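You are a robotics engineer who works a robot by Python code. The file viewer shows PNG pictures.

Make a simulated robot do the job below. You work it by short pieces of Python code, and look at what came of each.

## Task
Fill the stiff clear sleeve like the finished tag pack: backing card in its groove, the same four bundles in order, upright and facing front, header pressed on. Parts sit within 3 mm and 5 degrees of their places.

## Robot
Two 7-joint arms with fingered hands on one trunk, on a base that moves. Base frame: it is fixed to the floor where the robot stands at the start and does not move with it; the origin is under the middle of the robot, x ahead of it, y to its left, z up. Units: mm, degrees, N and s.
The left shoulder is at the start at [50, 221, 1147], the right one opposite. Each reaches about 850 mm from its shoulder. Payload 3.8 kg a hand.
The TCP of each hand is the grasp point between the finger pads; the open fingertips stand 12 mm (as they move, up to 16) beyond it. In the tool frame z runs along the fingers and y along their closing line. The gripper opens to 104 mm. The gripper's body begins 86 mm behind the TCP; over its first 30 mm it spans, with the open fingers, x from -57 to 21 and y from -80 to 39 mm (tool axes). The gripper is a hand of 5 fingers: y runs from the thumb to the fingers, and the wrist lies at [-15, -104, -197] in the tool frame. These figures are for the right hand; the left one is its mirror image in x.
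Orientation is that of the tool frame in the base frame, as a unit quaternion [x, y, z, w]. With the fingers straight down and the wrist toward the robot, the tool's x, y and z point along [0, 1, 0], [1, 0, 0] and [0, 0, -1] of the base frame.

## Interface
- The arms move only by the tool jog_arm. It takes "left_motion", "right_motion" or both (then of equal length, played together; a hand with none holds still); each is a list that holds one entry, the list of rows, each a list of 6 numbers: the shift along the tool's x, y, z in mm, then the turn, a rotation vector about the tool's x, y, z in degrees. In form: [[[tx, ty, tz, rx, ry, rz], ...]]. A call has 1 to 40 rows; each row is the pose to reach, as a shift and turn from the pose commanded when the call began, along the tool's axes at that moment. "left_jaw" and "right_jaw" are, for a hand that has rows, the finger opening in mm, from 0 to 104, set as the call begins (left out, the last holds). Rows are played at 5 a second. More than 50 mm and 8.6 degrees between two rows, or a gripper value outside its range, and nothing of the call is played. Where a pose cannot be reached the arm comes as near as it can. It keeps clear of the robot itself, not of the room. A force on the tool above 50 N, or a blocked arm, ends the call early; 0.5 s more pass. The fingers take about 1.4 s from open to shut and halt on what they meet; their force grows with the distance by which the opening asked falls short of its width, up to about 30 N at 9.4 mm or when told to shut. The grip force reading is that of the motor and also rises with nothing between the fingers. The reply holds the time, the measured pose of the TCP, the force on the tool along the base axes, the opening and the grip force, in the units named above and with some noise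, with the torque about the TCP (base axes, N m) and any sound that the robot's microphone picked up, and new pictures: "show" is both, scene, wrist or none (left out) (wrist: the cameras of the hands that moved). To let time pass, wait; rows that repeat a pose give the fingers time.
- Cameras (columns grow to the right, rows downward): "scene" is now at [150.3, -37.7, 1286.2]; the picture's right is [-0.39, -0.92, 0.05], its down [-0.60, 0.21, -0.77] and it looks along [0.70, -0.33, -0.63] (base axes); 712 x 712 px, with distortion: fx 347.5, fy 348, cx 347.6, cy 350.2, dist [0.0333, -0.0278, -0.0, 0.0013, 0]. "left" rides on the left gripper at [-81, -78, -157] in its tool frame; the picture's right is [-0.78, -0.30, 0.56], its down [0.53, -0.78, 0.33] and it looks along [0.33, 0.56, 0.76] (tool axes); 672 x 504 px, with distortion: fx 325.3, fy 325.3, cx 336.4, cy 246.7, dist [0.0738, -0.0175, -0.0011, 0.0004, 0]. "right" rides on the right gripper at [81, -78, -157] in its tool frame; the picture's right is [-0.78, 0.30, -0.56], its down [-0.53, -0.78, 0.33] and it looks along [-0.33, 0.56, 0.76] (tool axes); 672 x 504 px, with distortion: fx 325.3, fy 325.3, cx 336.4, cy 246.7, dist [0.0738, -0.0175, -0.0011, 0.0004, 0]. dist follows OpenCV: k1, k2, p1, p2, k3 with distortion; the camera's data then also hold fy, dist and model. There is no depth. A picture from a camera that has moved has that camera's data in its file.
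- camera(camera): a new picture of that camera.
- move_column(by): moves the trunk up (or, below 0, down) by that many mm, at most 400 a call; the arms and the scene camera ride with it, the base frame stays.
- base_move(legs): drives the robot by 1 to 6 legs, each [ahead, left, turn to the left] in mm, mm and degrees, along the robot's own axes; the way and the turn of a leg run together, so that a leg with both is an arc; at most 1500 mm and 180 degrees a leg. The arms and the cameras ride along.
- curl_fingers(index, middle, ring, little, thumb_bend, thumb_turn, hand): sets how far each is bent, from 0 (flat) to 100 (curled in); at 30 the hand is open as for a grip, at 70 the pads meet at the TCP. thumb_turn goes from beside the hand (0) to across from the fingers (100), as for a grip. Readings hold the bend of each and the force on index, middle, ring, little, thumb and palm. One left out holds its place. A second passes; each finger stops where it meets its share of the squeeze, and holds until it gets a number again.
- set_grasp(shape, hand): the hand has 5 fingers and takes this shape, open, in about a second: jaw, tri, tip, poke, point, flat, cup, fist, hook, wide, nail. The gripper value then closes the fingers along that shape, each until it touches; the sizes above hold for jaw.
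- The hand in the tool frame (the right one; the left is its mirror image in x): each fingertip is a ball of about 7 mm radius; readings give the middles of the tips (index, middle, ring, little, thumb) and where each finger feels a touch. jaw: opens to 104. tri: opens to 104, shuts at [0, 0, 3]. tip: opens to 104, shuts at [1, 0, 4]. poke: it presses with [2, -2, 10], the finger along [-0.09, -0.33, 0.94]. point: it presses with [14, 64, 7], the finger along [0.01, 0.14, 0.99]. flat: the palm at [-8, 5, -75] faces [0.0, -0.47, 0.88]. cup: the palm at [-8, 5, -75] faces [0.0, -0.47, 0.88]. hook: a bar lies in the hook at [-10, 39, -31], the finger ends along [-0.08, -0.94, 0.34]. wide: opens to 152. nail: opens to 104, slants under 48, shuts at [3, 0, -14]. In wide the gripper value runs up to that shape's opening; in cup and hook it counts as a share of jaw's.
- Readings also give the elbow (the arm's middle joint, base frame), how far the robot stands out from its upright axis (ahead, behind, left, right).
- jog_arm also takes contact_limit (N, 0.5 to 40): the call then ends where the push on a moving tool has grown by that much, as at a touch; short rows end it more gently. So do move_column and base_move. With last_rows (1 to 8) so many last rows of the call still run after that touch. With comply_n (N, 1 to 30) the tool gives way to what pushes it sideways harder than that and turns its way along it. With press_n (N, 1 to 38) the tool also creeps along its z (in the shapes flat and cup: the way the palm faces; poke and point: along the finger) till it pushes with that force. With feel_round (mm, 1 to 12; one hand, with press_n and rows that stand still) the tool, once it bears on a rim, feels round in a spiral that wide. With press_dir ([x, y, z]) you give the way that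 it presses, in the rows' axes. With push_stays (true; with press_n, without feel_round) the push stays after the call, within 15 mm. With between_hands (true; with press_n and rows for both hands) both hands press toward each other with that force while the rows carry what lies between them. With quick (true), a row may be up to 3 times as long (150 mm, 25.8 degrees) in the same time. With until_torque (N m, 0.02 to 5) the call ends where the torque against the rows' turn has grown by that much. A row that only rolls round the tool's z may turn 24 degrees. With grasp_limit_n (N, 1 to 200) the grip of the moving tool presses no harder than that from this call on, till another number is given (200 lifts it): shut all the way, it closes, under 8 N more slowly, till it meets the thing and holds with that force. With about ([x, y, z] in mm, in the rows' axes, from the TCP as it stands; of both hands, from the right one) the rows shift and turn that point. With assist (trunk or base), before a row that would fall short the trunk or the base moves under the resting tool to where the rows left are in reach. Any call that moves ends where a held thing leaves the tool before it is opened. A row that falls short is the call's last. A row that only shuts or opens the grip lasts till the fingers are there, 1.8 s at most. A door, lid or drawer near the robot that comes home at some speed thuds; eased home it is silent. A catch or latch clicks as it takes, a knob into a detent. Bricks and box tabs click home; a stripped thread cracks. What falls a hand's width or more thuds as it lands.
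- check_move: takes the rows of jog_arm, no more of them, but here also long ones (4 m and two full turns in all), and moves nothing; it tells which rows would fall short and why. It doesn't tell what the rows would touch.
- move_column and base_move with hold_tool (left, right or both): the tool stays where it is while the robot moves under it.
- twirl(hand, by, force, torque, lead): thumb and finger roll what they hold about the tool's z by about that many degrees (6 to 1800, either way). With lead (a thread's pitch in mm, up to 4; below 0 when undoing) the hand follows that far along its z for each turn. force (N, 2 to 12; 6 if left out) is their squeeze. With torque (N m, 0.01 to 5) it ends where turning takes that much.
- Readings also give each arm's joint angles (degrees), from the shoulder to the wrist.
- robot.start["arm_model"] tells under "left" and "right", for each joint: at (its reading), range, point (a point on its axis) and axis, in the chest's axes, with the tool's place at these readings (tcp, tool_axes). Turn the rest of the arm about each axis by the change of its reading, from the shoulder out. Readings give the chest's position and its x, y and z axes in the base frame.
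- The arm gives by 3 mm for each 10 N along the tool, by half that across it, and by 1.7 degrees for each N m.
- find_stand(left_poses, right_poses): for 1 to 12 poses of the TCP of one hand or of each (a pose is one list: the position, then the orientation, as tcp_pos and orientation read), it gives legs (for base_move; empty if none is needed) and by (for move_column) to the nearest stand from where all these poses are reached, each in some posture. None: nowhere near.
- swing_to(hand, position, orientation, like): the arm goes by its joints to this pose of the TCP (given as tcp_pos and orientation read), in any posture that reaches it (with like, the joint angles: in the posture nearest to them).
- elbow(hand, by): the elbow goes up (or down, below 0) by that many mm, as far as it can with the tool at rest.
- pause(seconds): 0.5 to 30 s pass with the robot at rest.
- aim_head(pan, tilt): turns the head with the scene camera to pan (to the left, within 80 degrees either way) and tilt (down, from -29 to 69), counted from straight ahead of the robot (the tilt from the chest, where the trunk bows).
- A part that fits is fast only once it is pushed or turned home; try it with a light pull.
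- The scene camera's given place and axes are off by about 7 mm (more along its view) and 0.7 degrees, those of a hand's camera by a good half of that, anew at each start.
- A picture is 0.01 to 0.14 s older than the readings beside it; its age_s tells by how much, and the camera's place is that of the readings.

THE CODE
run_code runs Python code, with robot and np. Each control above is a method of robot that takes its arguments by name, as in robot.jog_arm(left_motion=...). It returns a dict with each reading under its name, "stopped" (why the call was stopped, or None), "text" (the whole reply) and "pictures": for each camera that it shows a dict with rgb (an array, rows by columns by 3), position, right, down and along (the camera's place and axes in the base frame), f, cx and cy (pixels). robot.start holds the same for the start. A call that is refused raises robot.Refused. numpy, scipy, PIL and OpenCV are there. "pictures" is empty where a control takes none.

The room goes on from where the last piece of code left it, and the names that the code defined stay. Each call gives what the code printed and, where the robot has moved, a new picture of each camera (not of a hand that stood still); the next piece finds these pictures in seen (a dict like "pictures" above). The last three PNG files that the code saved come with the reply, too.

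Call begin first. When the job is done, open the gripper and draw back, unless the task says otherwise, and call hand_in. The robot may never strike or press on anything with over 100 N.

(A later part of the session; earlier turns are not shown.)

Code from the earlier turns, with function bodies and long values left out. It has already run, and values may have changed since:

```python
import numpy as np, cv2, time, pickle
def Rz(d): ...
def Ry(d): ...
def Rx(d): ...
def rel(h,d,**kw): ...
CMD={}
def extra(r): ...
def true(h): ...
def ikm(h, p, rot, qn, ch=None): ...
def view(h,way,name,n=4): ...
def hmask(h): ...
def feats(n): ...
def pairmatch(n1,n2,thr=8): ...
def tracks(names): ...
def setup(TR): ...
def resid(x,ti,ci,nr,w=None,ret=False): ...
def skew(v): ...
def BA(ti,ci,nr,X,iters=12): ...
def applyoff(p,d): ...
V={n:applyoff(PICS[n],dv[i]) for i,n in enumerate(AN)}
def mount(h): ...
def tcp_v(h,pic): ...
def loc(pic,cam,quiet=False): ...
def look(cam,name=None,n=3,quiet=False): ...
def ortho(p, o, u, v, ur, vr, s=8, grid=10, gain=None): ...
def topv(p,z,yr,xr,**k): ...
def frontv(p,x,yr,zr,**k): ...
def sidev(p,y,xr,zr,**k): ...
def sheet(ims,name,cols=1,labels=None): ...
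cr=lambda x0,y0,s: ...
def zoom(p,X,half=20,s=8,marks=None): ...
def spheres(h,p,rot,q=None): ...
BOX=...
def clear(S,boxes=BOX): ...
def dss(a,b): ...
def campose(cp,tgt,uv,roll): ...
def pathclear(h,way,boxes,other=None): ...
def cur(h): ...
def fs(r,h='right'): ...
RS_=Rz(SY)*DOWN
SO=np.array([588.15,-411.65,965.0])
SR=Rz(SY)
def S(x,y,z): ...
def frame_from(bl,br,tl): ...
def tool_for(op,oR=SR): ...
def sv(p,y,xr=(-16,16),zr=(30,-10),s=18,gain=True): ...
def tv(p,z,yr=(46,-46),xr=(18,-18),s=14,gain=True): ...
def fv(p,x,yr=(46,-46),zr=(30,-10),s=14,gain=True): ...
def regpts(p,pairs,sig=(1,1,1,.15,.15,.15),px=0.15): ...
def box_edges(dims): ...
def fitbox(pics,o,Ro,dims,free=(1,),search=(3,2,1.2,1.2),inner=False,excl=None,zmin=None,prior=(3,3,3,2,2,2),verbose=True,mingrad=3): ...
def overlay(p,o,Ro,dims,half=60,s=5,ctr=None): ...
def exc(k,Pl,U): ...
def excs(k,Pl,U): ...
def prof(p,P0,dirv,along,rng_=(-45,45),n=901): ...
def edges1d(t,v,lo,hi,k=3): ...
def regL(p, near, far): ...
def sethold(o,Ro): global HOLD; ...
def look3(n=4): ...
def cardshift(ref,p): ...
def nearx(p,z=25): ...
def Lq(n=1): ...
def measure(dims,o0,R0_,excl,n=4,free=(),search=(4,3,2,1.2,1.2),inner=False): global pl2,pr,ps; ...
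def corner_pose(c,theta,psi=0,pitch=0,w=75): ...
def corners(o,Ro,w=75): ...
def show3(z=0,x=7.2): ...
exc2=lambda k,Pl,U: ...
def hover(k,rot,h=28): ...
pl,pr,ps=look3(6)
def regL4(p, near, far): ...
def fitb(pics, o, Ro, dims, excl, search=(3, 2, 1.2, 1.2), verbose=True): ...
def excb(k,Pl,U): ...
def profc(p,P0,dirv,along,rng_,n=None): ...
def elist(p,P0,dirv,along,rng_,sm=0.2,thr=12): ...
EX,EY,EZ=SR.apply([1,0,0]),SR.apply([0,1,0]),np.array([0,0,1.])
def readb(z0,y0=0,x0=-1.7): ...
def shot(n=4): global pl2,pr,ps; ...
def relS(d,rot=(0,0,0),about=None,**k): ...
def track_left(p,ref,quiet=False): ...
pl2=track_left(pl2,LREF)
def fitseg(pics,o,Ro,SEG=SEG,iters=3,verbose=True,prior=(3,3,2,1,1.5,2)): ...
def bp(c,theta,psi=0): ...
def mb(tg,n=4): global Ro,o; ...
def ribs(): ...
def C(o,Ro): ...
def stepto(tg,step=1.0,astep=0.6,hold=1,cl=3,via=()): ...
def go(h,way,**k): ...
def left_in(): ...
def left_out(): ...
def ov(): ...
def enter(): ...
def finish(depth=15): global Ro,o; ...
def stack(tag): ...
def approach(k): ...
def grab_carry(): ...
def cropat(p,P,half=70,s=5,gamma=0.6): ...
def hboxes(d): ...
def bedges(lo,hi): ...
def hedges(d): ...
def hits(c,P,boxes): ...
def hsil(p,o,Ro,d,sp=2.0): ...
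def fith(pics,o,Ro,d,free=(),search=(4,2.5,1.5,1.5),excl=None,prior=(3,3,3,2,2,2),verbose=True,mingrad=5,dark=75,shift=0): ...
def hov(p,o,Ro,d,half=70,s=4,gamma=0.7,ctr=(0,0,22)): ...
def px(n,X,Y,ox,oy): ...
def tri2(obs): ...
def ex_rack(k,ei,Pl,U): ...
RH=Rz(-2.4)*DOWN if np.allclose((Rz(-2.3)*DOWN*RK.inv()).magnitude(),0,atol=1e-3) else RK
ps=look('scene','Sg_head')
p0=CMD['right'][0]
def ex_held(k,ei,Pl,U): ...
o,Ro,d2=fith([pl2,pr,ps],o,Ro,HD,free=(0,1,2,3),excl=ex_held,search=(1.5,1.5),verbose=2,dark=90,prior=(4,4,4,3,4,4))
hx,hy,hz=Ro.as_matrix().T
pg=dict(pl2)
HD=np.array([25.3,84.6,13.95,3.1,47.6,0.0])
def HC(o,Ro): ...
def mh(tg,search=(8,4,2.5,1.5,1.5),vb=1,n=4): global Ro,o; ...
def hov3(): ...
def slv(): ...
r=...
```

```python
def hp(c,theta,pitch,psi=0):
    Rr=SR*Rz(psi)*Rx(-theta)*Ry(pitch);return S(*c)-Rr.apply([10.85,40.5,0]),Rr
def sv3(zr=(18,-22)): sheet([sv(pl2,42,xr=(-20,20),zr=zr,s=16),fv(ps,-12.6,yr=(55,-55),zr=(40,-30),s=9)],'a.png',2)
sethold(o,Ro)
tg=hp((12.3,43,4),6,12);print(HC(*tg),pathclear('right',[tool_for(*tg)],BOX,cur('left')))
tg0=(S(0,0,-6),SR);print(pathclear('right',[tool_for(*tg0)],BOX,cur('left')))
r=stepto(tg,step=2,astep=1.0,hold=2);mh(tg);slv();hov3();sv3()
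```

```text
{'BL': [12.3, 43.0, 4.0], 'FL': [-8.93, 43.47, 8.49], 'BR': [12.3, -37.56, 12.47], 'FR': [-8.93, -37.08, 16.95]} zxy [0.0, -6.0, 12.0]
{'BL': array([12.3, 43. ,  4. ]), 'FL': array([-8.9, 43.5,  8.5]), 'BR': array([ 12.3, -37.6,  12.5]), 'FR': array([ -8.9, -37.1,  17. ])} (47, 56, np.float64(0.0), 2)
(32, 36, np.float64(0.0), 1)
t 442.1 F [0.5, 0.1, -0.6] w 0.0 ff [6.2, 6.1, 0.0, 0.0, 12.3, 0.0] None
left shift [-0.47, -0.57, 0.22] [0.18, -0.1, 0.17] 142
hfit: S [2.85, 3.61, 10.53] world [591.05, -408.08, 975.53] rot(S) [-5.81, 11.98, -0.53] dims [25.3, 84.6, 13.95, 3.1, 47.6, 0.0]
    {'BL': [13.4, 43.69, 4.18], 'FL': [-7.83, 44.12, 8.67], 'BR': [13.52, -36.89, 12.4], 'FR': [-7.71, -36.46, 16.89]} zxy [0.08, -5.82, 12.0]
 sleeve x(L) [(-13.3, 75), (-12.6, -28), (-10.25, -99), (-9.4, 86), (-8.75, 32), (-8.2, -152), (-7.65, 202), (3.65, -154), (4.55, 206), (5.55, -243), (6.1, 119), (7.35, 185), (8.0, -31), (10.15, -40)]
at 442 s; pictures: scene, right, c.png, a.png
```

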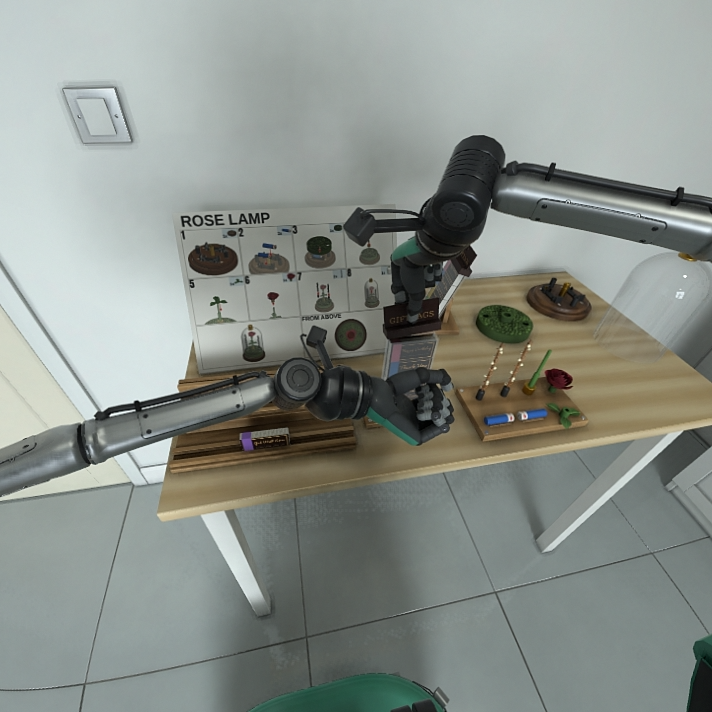

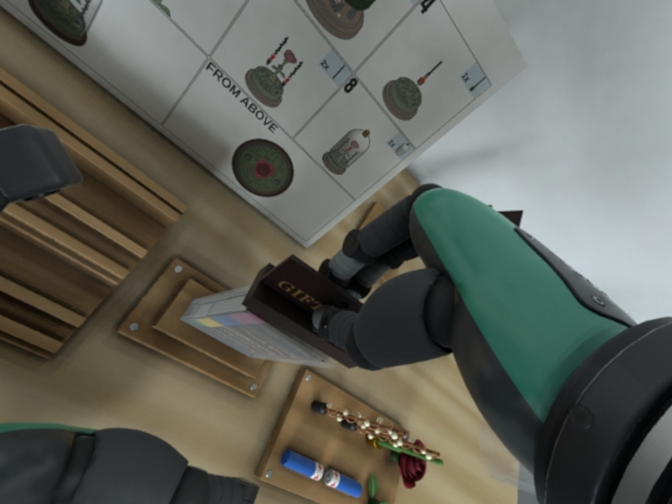

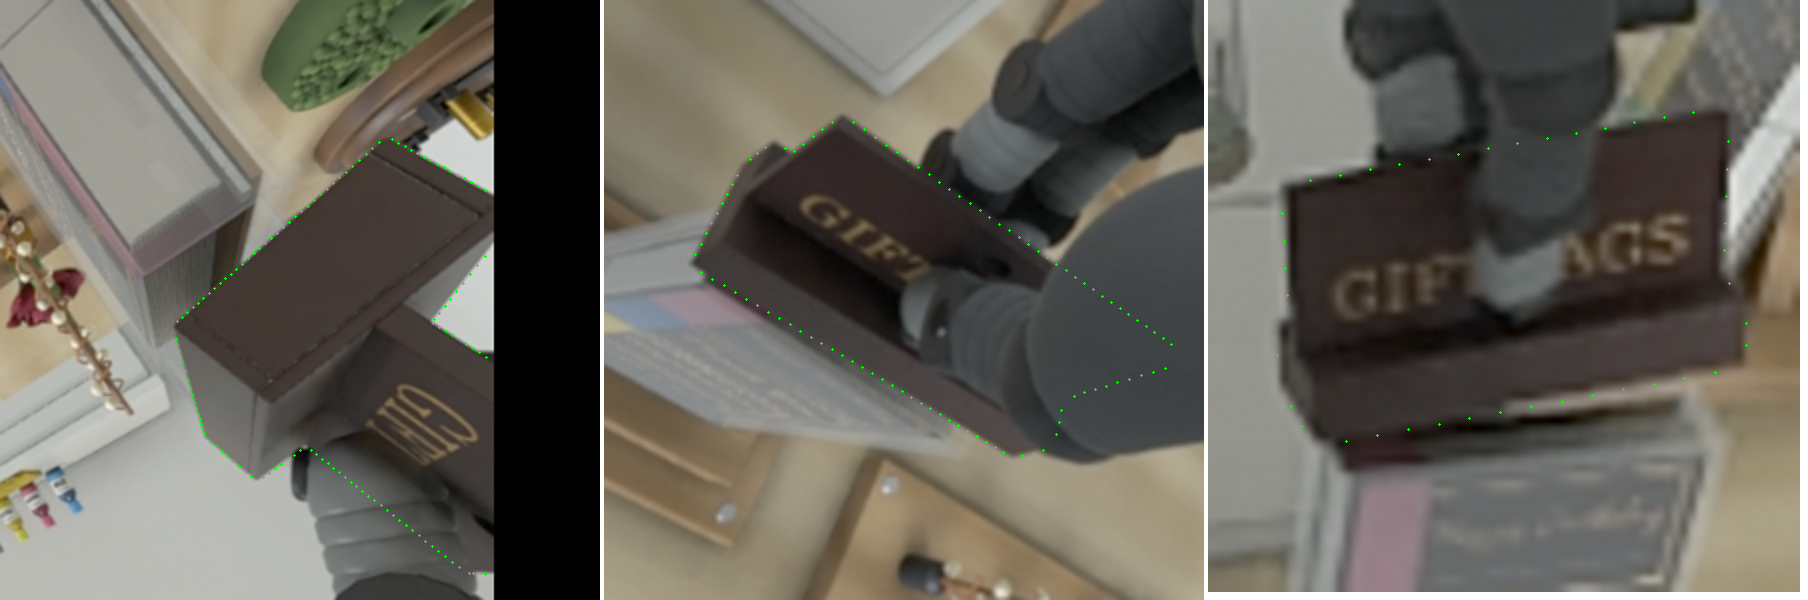

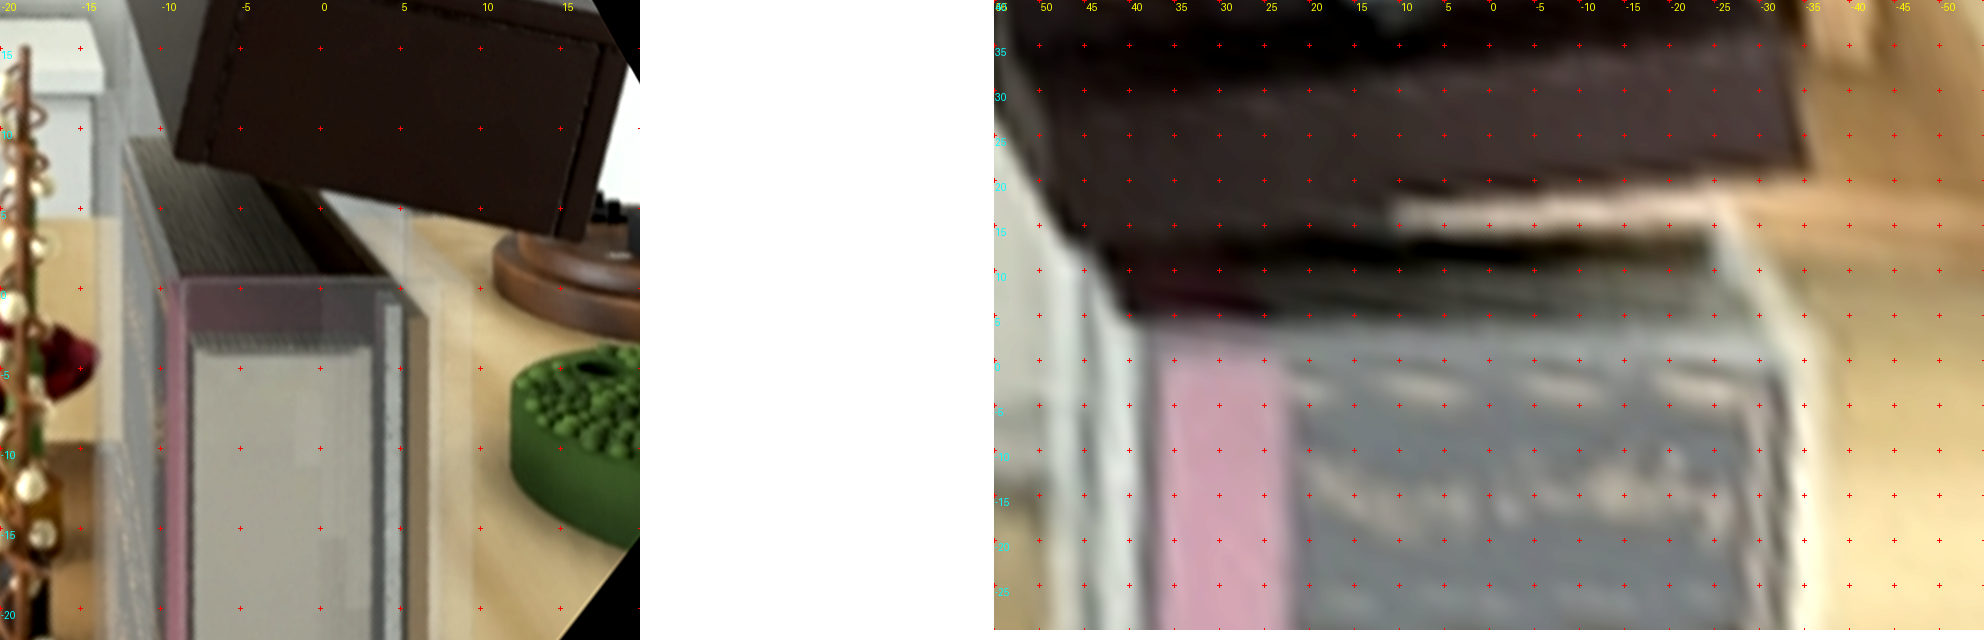

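```python
tg=hp((12.2,42.7,-2.8),6,12);r=stepto(tg,step=1.0,hold=2);P=mh(tg);slv()
assert not r['stopped'] and P['BL'][2]<-1.5
tg=hp((9.9,40.0,-2.9),6,12);r=stepto(tg,step=0.6,hold=2);P=mh(tg);slv();hov3();sv3()
```

```text
t 444.3 F [-0.4, 0.1, 0.8] w 0.0 ff [5.9, 6.6, 0.0, 0.0, 12.3, 0.1] None
loc: few 5
left shift [-0.48, -0.69, 0.24] [0.18, -0.11, 0.14] 142
hfit: S [1.66, 2.72, 3.37] world [589.85, -408.95, 968.37] rot(S) [-5.88, 12.14, -0.81] dims [25.3, 84.6, 13.95, 3.1, 47.6, 0.0]
    {'BL': [12.39, 42.74, -3.08], 'FL': [-8.82, 43.28, 1.46], 'BR': [12.13, -37.83, 5.27], 'FR': [-9.08, -37.29, 9.81]} zxy [-0.18, -5.92, 12.14]
 sleeve x(L) [(-13.3, 74), (-12.6, -29), (-10.25, -97), (-9.4, 87), (-8.7, 32), (-8.2, -154), (-7.65, 203), (3.7, -151), (4.55, 219), (5.55, -254), (6.1, 117), (7.35, 187), (8.05, -30), (10.15, -38)]
t 446.5 F [-0.2, -0.3, 0.3] w 0.0 ff [5.3, 7.1, 0.0, 0.0, 12.3, 0.0] None
left shift [-0.57, -0.78, 0.23] [0.18, -0.11, 0.16] 139
hfit: S [-0.87, 0.66, 3.19] world [587.29, -410.98, 968.19] rot(S) [-5.79, 11.86, -1.19] dims [25.3, 84.6, 13.95, 3.1, 47.6, 0.0]
    {'BL': [10.16, 40.61, -3.17], 'FL': [-11.07, 41.28, 1.26], 'BR': [9.33, -39.96, 5.13], 'FR': [-11.9, -39.29, 9.56]} zxy [-0.59, -5.88, 11.84]
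 sleeve x(L) [(-13.4, 75), (-12.65, -27), (-10.25, -104), (-9.4, 89), (-8.7, 32), (-8.2, -153), (-7.65, 210), (3.65, -158), (4.55, 232), (5.55, -269), (6.05, 124), (7.35, 189), (8.0, -32), (10.15, -39)]
at 447 s; pictures: scene, right, c.png, a.png
```

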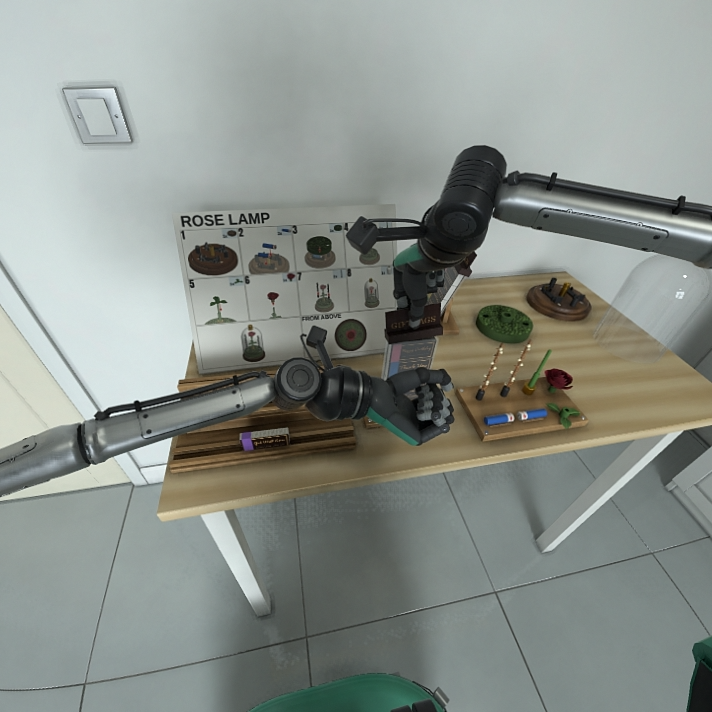

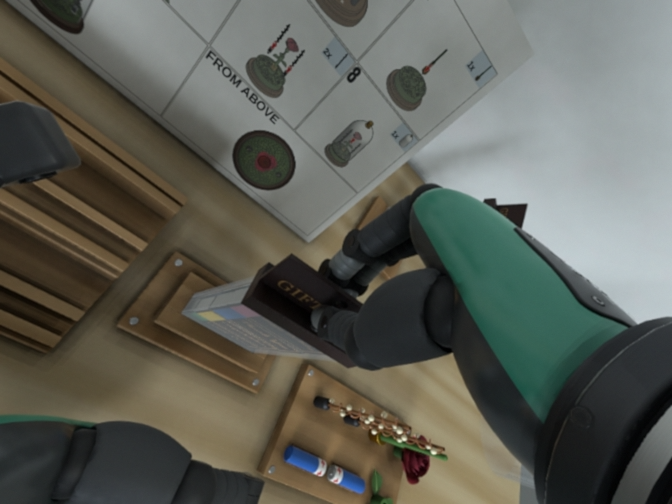

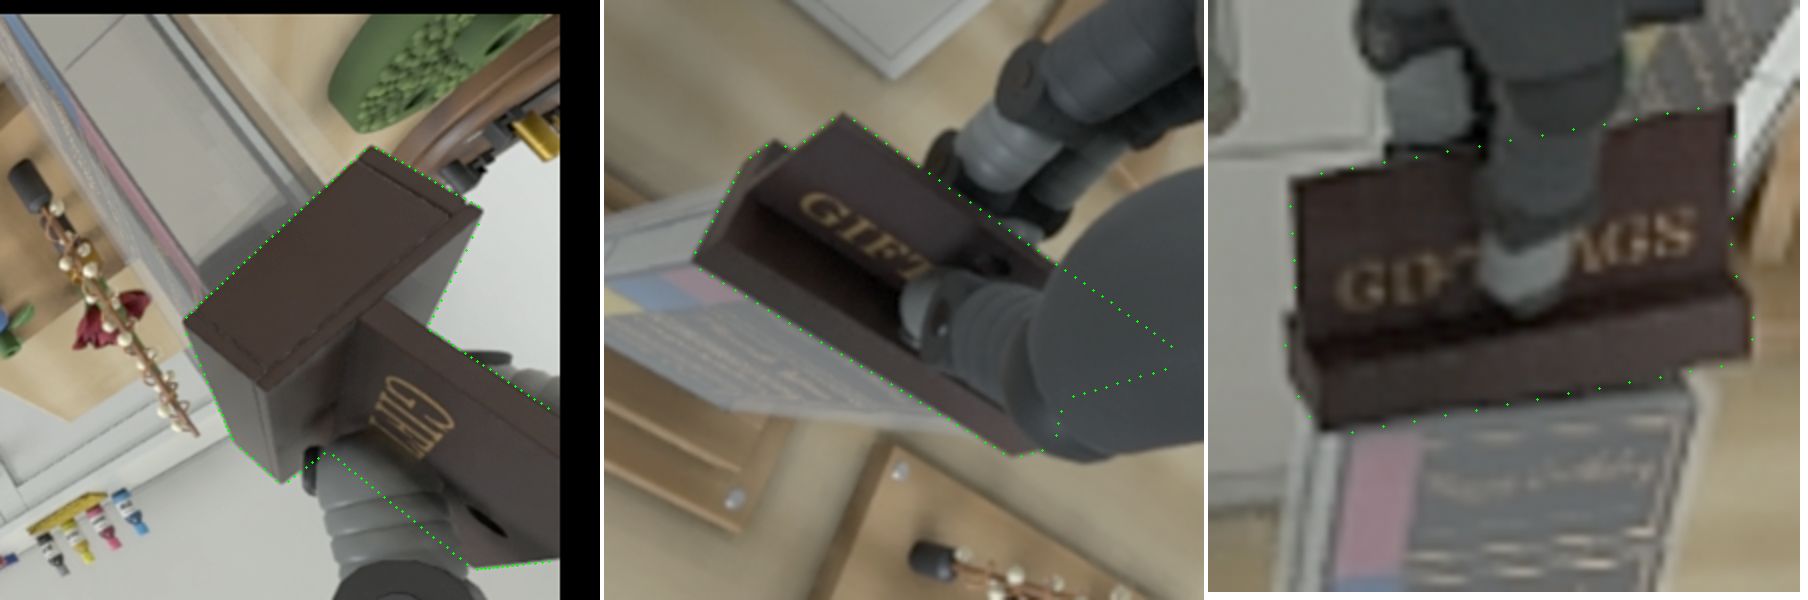

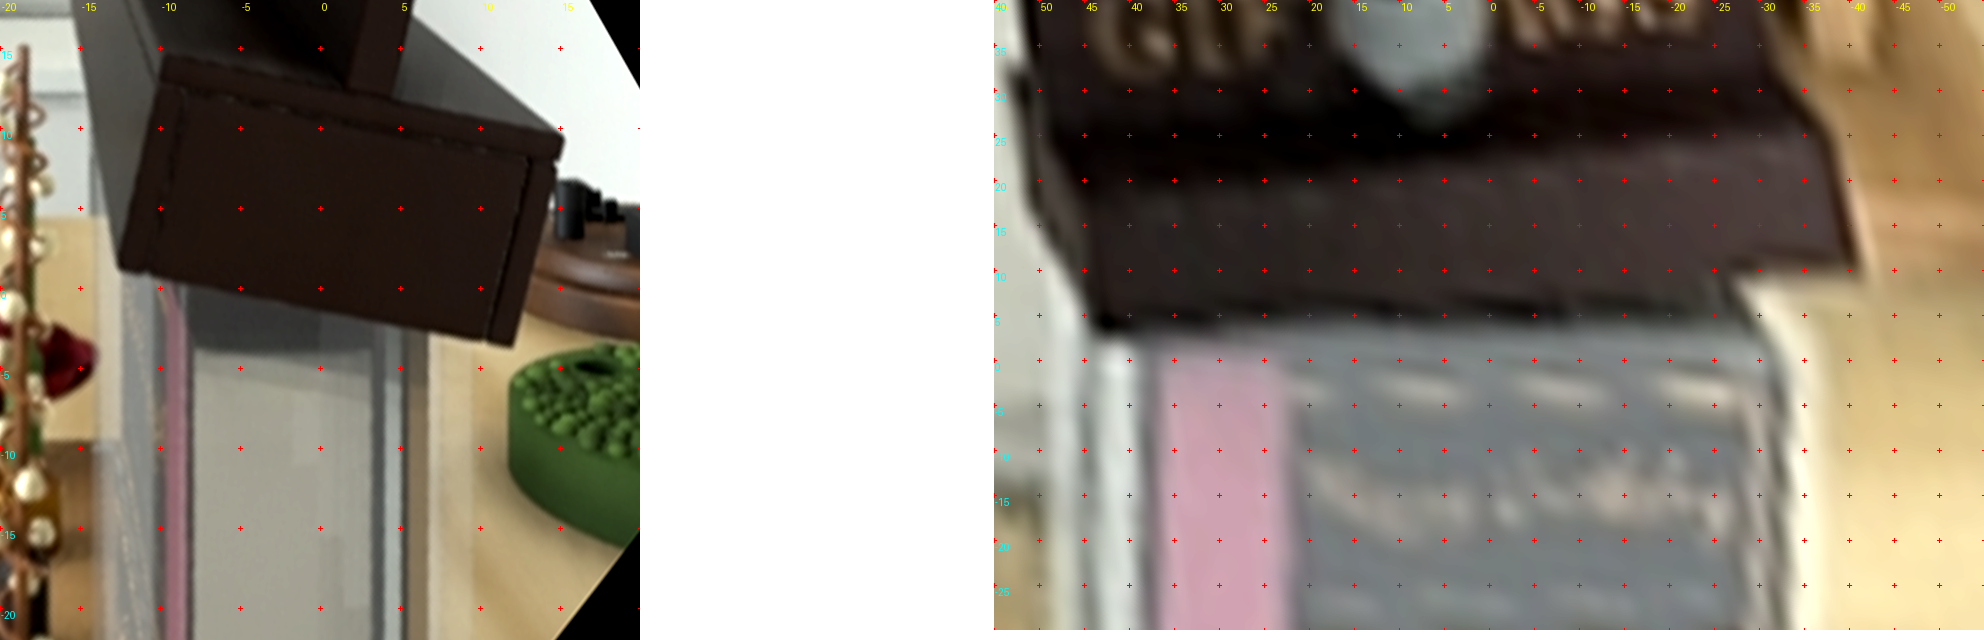

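```python
tg=hp((9.7,39.9,-3.3),6,4,0);r=stepto(tg,step=0.6,astep=0.8,hold=2);P=mh(tg);slv();hov3();sv3()
```

```text
t 449.1 F [0.3, 0.5, -0.4] w 0.0 ff [5.8, 6.3, 0.0, 0.1, 12.1, 0.0] None
left shift [-0.63, -0.62, 0.29] [0.19, -0.11, 0.17] 141
hfit: S [-1.17, -0.64, 1.89] world [586.97, -412.27, 966.89] rot(S) [-5.87, 3.39, -1.92] dims [25.3, 84.6, 13.95, 3.1, 47.6, 0.0]
    {'BL': [10.88, 39.23, -2.91], 'FL': [-10.77, 40.02, -1.67], 'BR': [8.42, -41.3, 5.45], 'FR': [-13.23, -40.5, 6.69]} zxy [-1.75, -5.93, 3.3]
 sleeve x(L) [(-13.75, 72), (-12.85, -29), (-10.3, -103), (-9.5, 89), (-8.8, 30), (-8.3, -155), (-7.75, 203), (3.5, -166), (4.4, 226), (5.4, -243), (5.85, 96), (7.05, 181), (7.85, -33), (8.3, 14), (9.95, -41)]
at 449 s; pictures: scene, right, c.png, a.png
```

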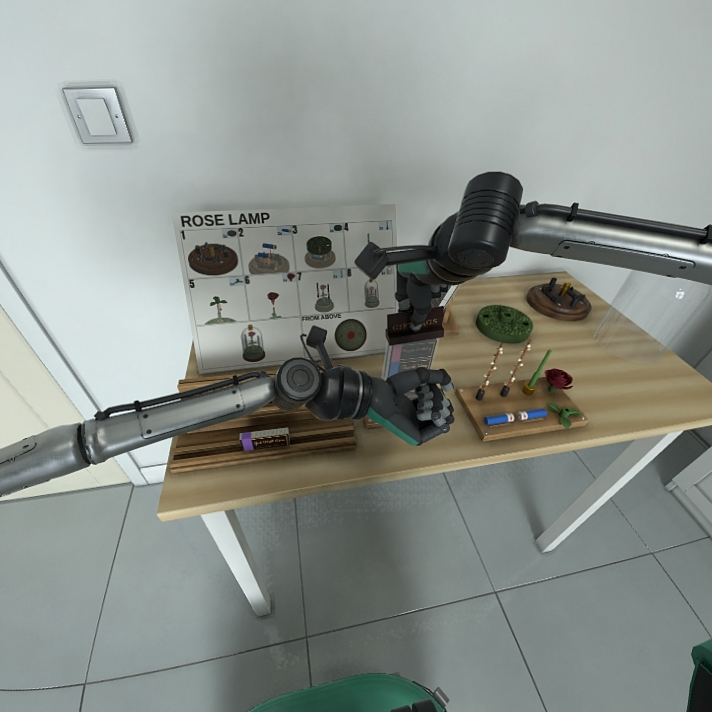

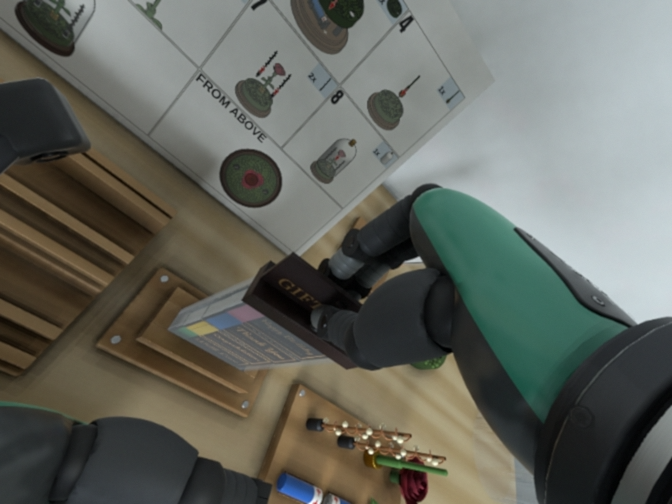

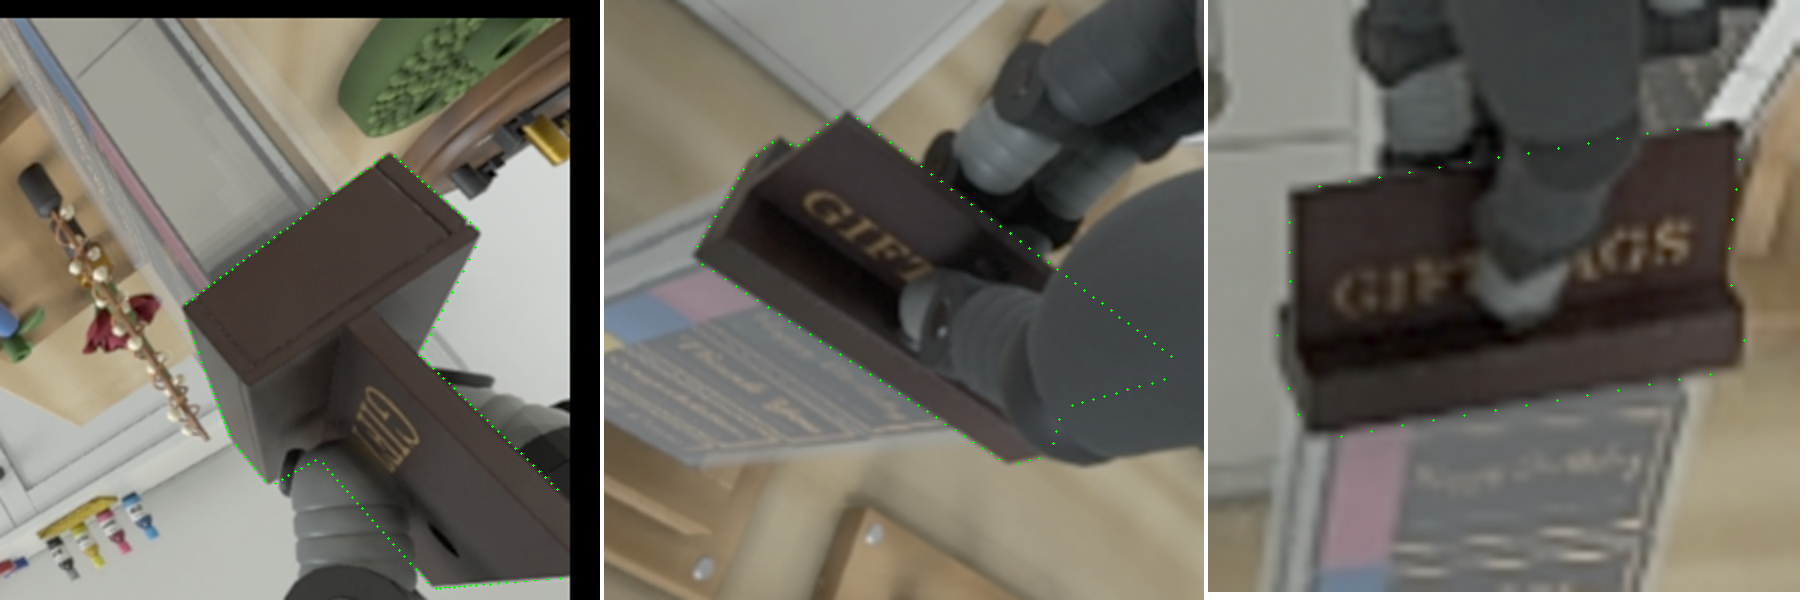

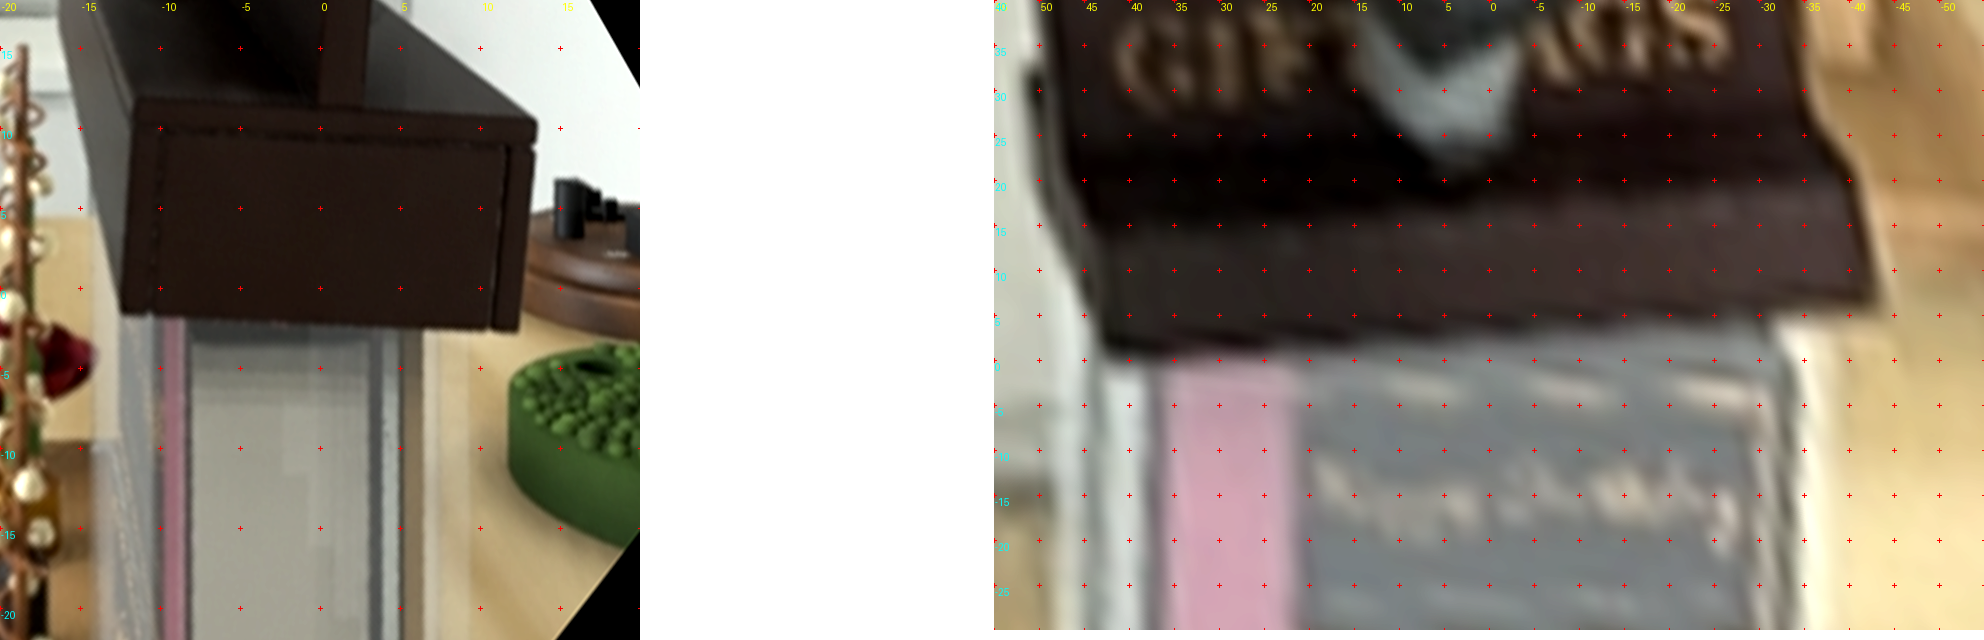

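```python
tg=hp((10.7,39.7,-5.3),5.2,0.5,0);r=stepto(tg,step=0.6,astep=0.5,hold=2);P=mh(tg);slv();hov3();sv3()
```

```text
t 451.3 F [0.0, -0.3, -0.7] w 0.0 ff [6.7, 6.1, 0.0, 0.1, 12.8, 0.0] None
left shift [-0.49, -0.63, 0.32] [0.17, -0.11, 0.12] 139
hfit: S [-0.53, -0.67, -0.88] world [587.61, -412.32, 964.12] rot(S) [-4.62, 1.38, 0.62] dims [25.3, 84.6, 13.95, 3.1, 47.6, 0.0]
    {'BL': [9.84, 39.8, -4.4], 'FL': [-11.85, 39.58, -3.87], 'BR': [10.8, -40.93, 2.12], 'FR': [-10.9, -41.15, 2.65]} zxy [0.68, -4.62, 1.41]
 sleeve x(L) [(-13.85, 23), (-12.65, 43), (-10.75, -95), (-9.75, 87), (-8.75, -131), (-8.2, 203), (3.05, -184), (3.95, 224), (4.95, -248), (5.5, 122), (6.8, 186), (7.35, -34), (9.5, -40)]
at 451 s; pictures: scene, c.png, a.png
```

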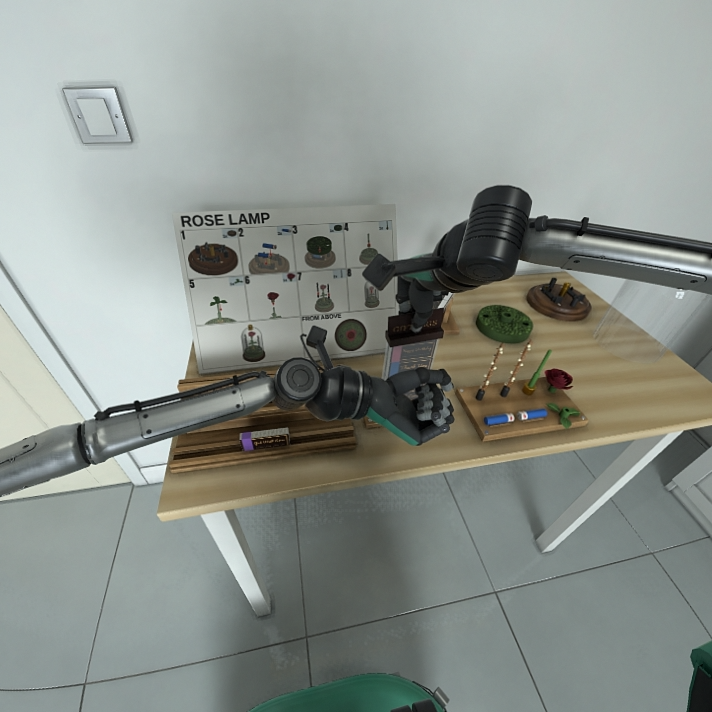

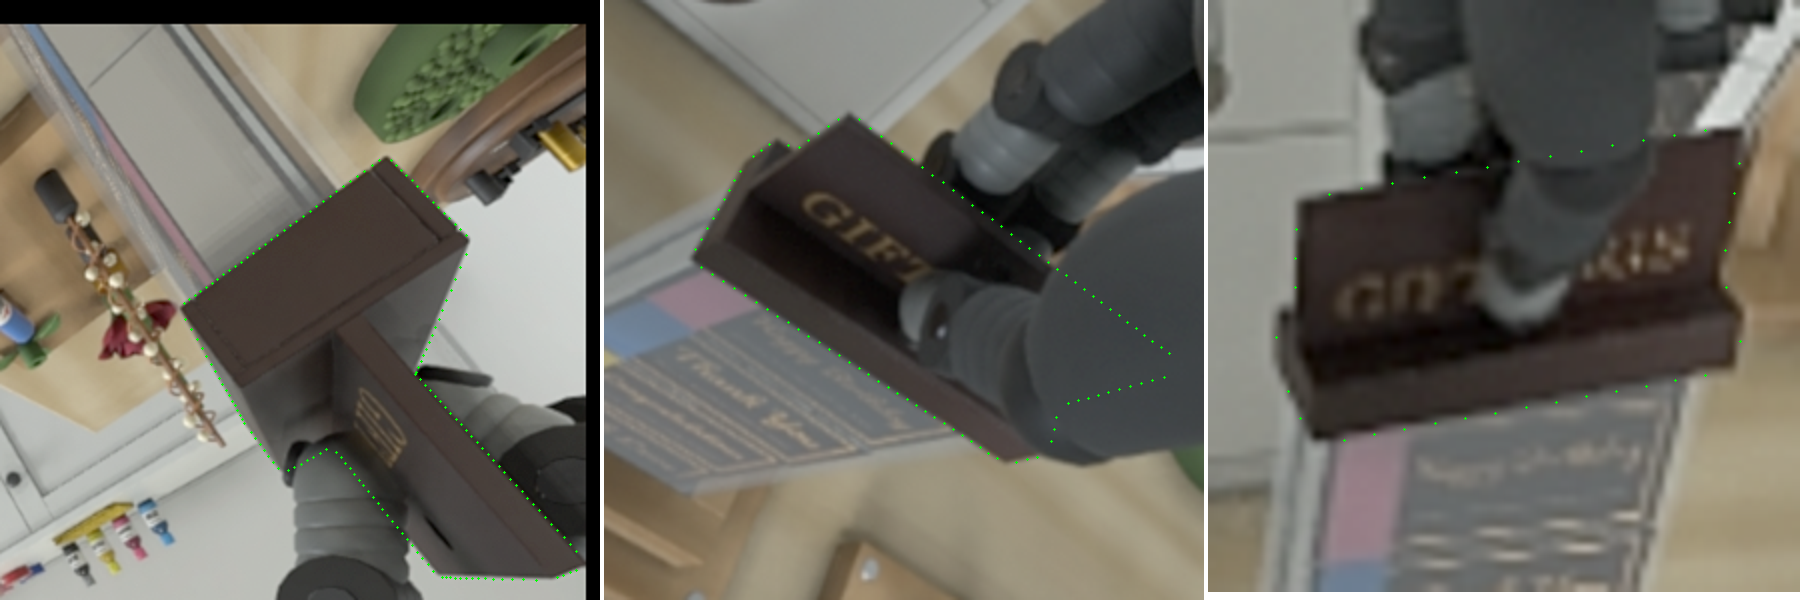

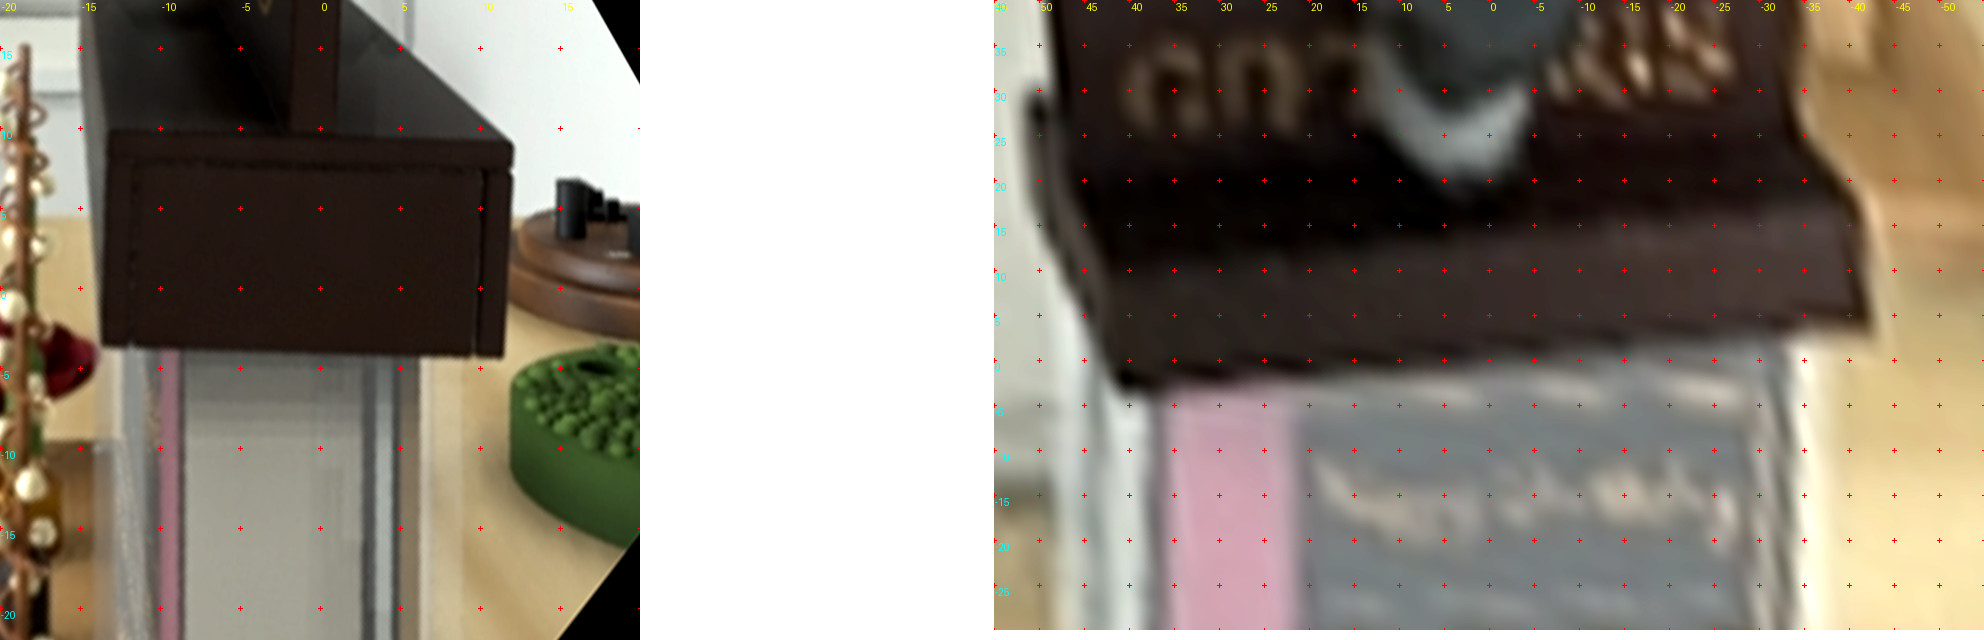

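```python
tg=hp((10.6,39.7,-5.0),0.2,0.3,0.2);r=stepto(tg,step=0.5,astep=0.45,hold=2,cl=4);P=mh(tg);slv();hov3();sv3();fs(r)
```

```text
t 454.1 F [-0.1, 0.7, 0.8] w 0.0 ff [6.7, 5.6, 0.0, 0.1, 12.4, 0.1] None
left shift [-0.64, -0.61, 0.28] [0.19, -0.11, 0.18] 142
hfit: S [-0.35, -1.4, -5.08] world [587.78, -413.04, 959.92] rot(S) [-0.35, 0.52, 0.86] dims [25.3, 84.6, 13.95, 3.1, 47.6, 0.0]
    {'BL': [9.89, 39.26, -5.43], 'FL': [-11.81, 38.93, -5.23], 'BR': [11.11, -41.73, -4.94], 'FR': [-10.58, -42.06, -4.74]} zxy [0.86, -0.35, 0.52]
 sleeve x(L) [(-13.85, 34), (-12.4, 46), (-10.8, -97), (-9.75, 77), (-8.75, -139), (-8.25, 202), (2.95, -185), (3.75, -17), (4.2, 51), (4.9, -48), (5.5, 128), (6.75, 181), (7.3, -32), (9.4, -38)]
w 0.0 gf 14.4 ff [6.7, 5.6, 0.0, 0.1, 12.4, 0.1] tips [[8.8, 4.5, 3.9], [-10.6, 4.2, 4.2]] [-0.2, -7.9, 2.1] touch [[8.9, 0.1, 3.7], [-10.4, -0.8, 4.4], None, None, [-0.6, -3.8, 2.7]] meanF [0.03, 0.63, 0.12]
at 454 s; pictures: scene, right, c.png, a.png
```

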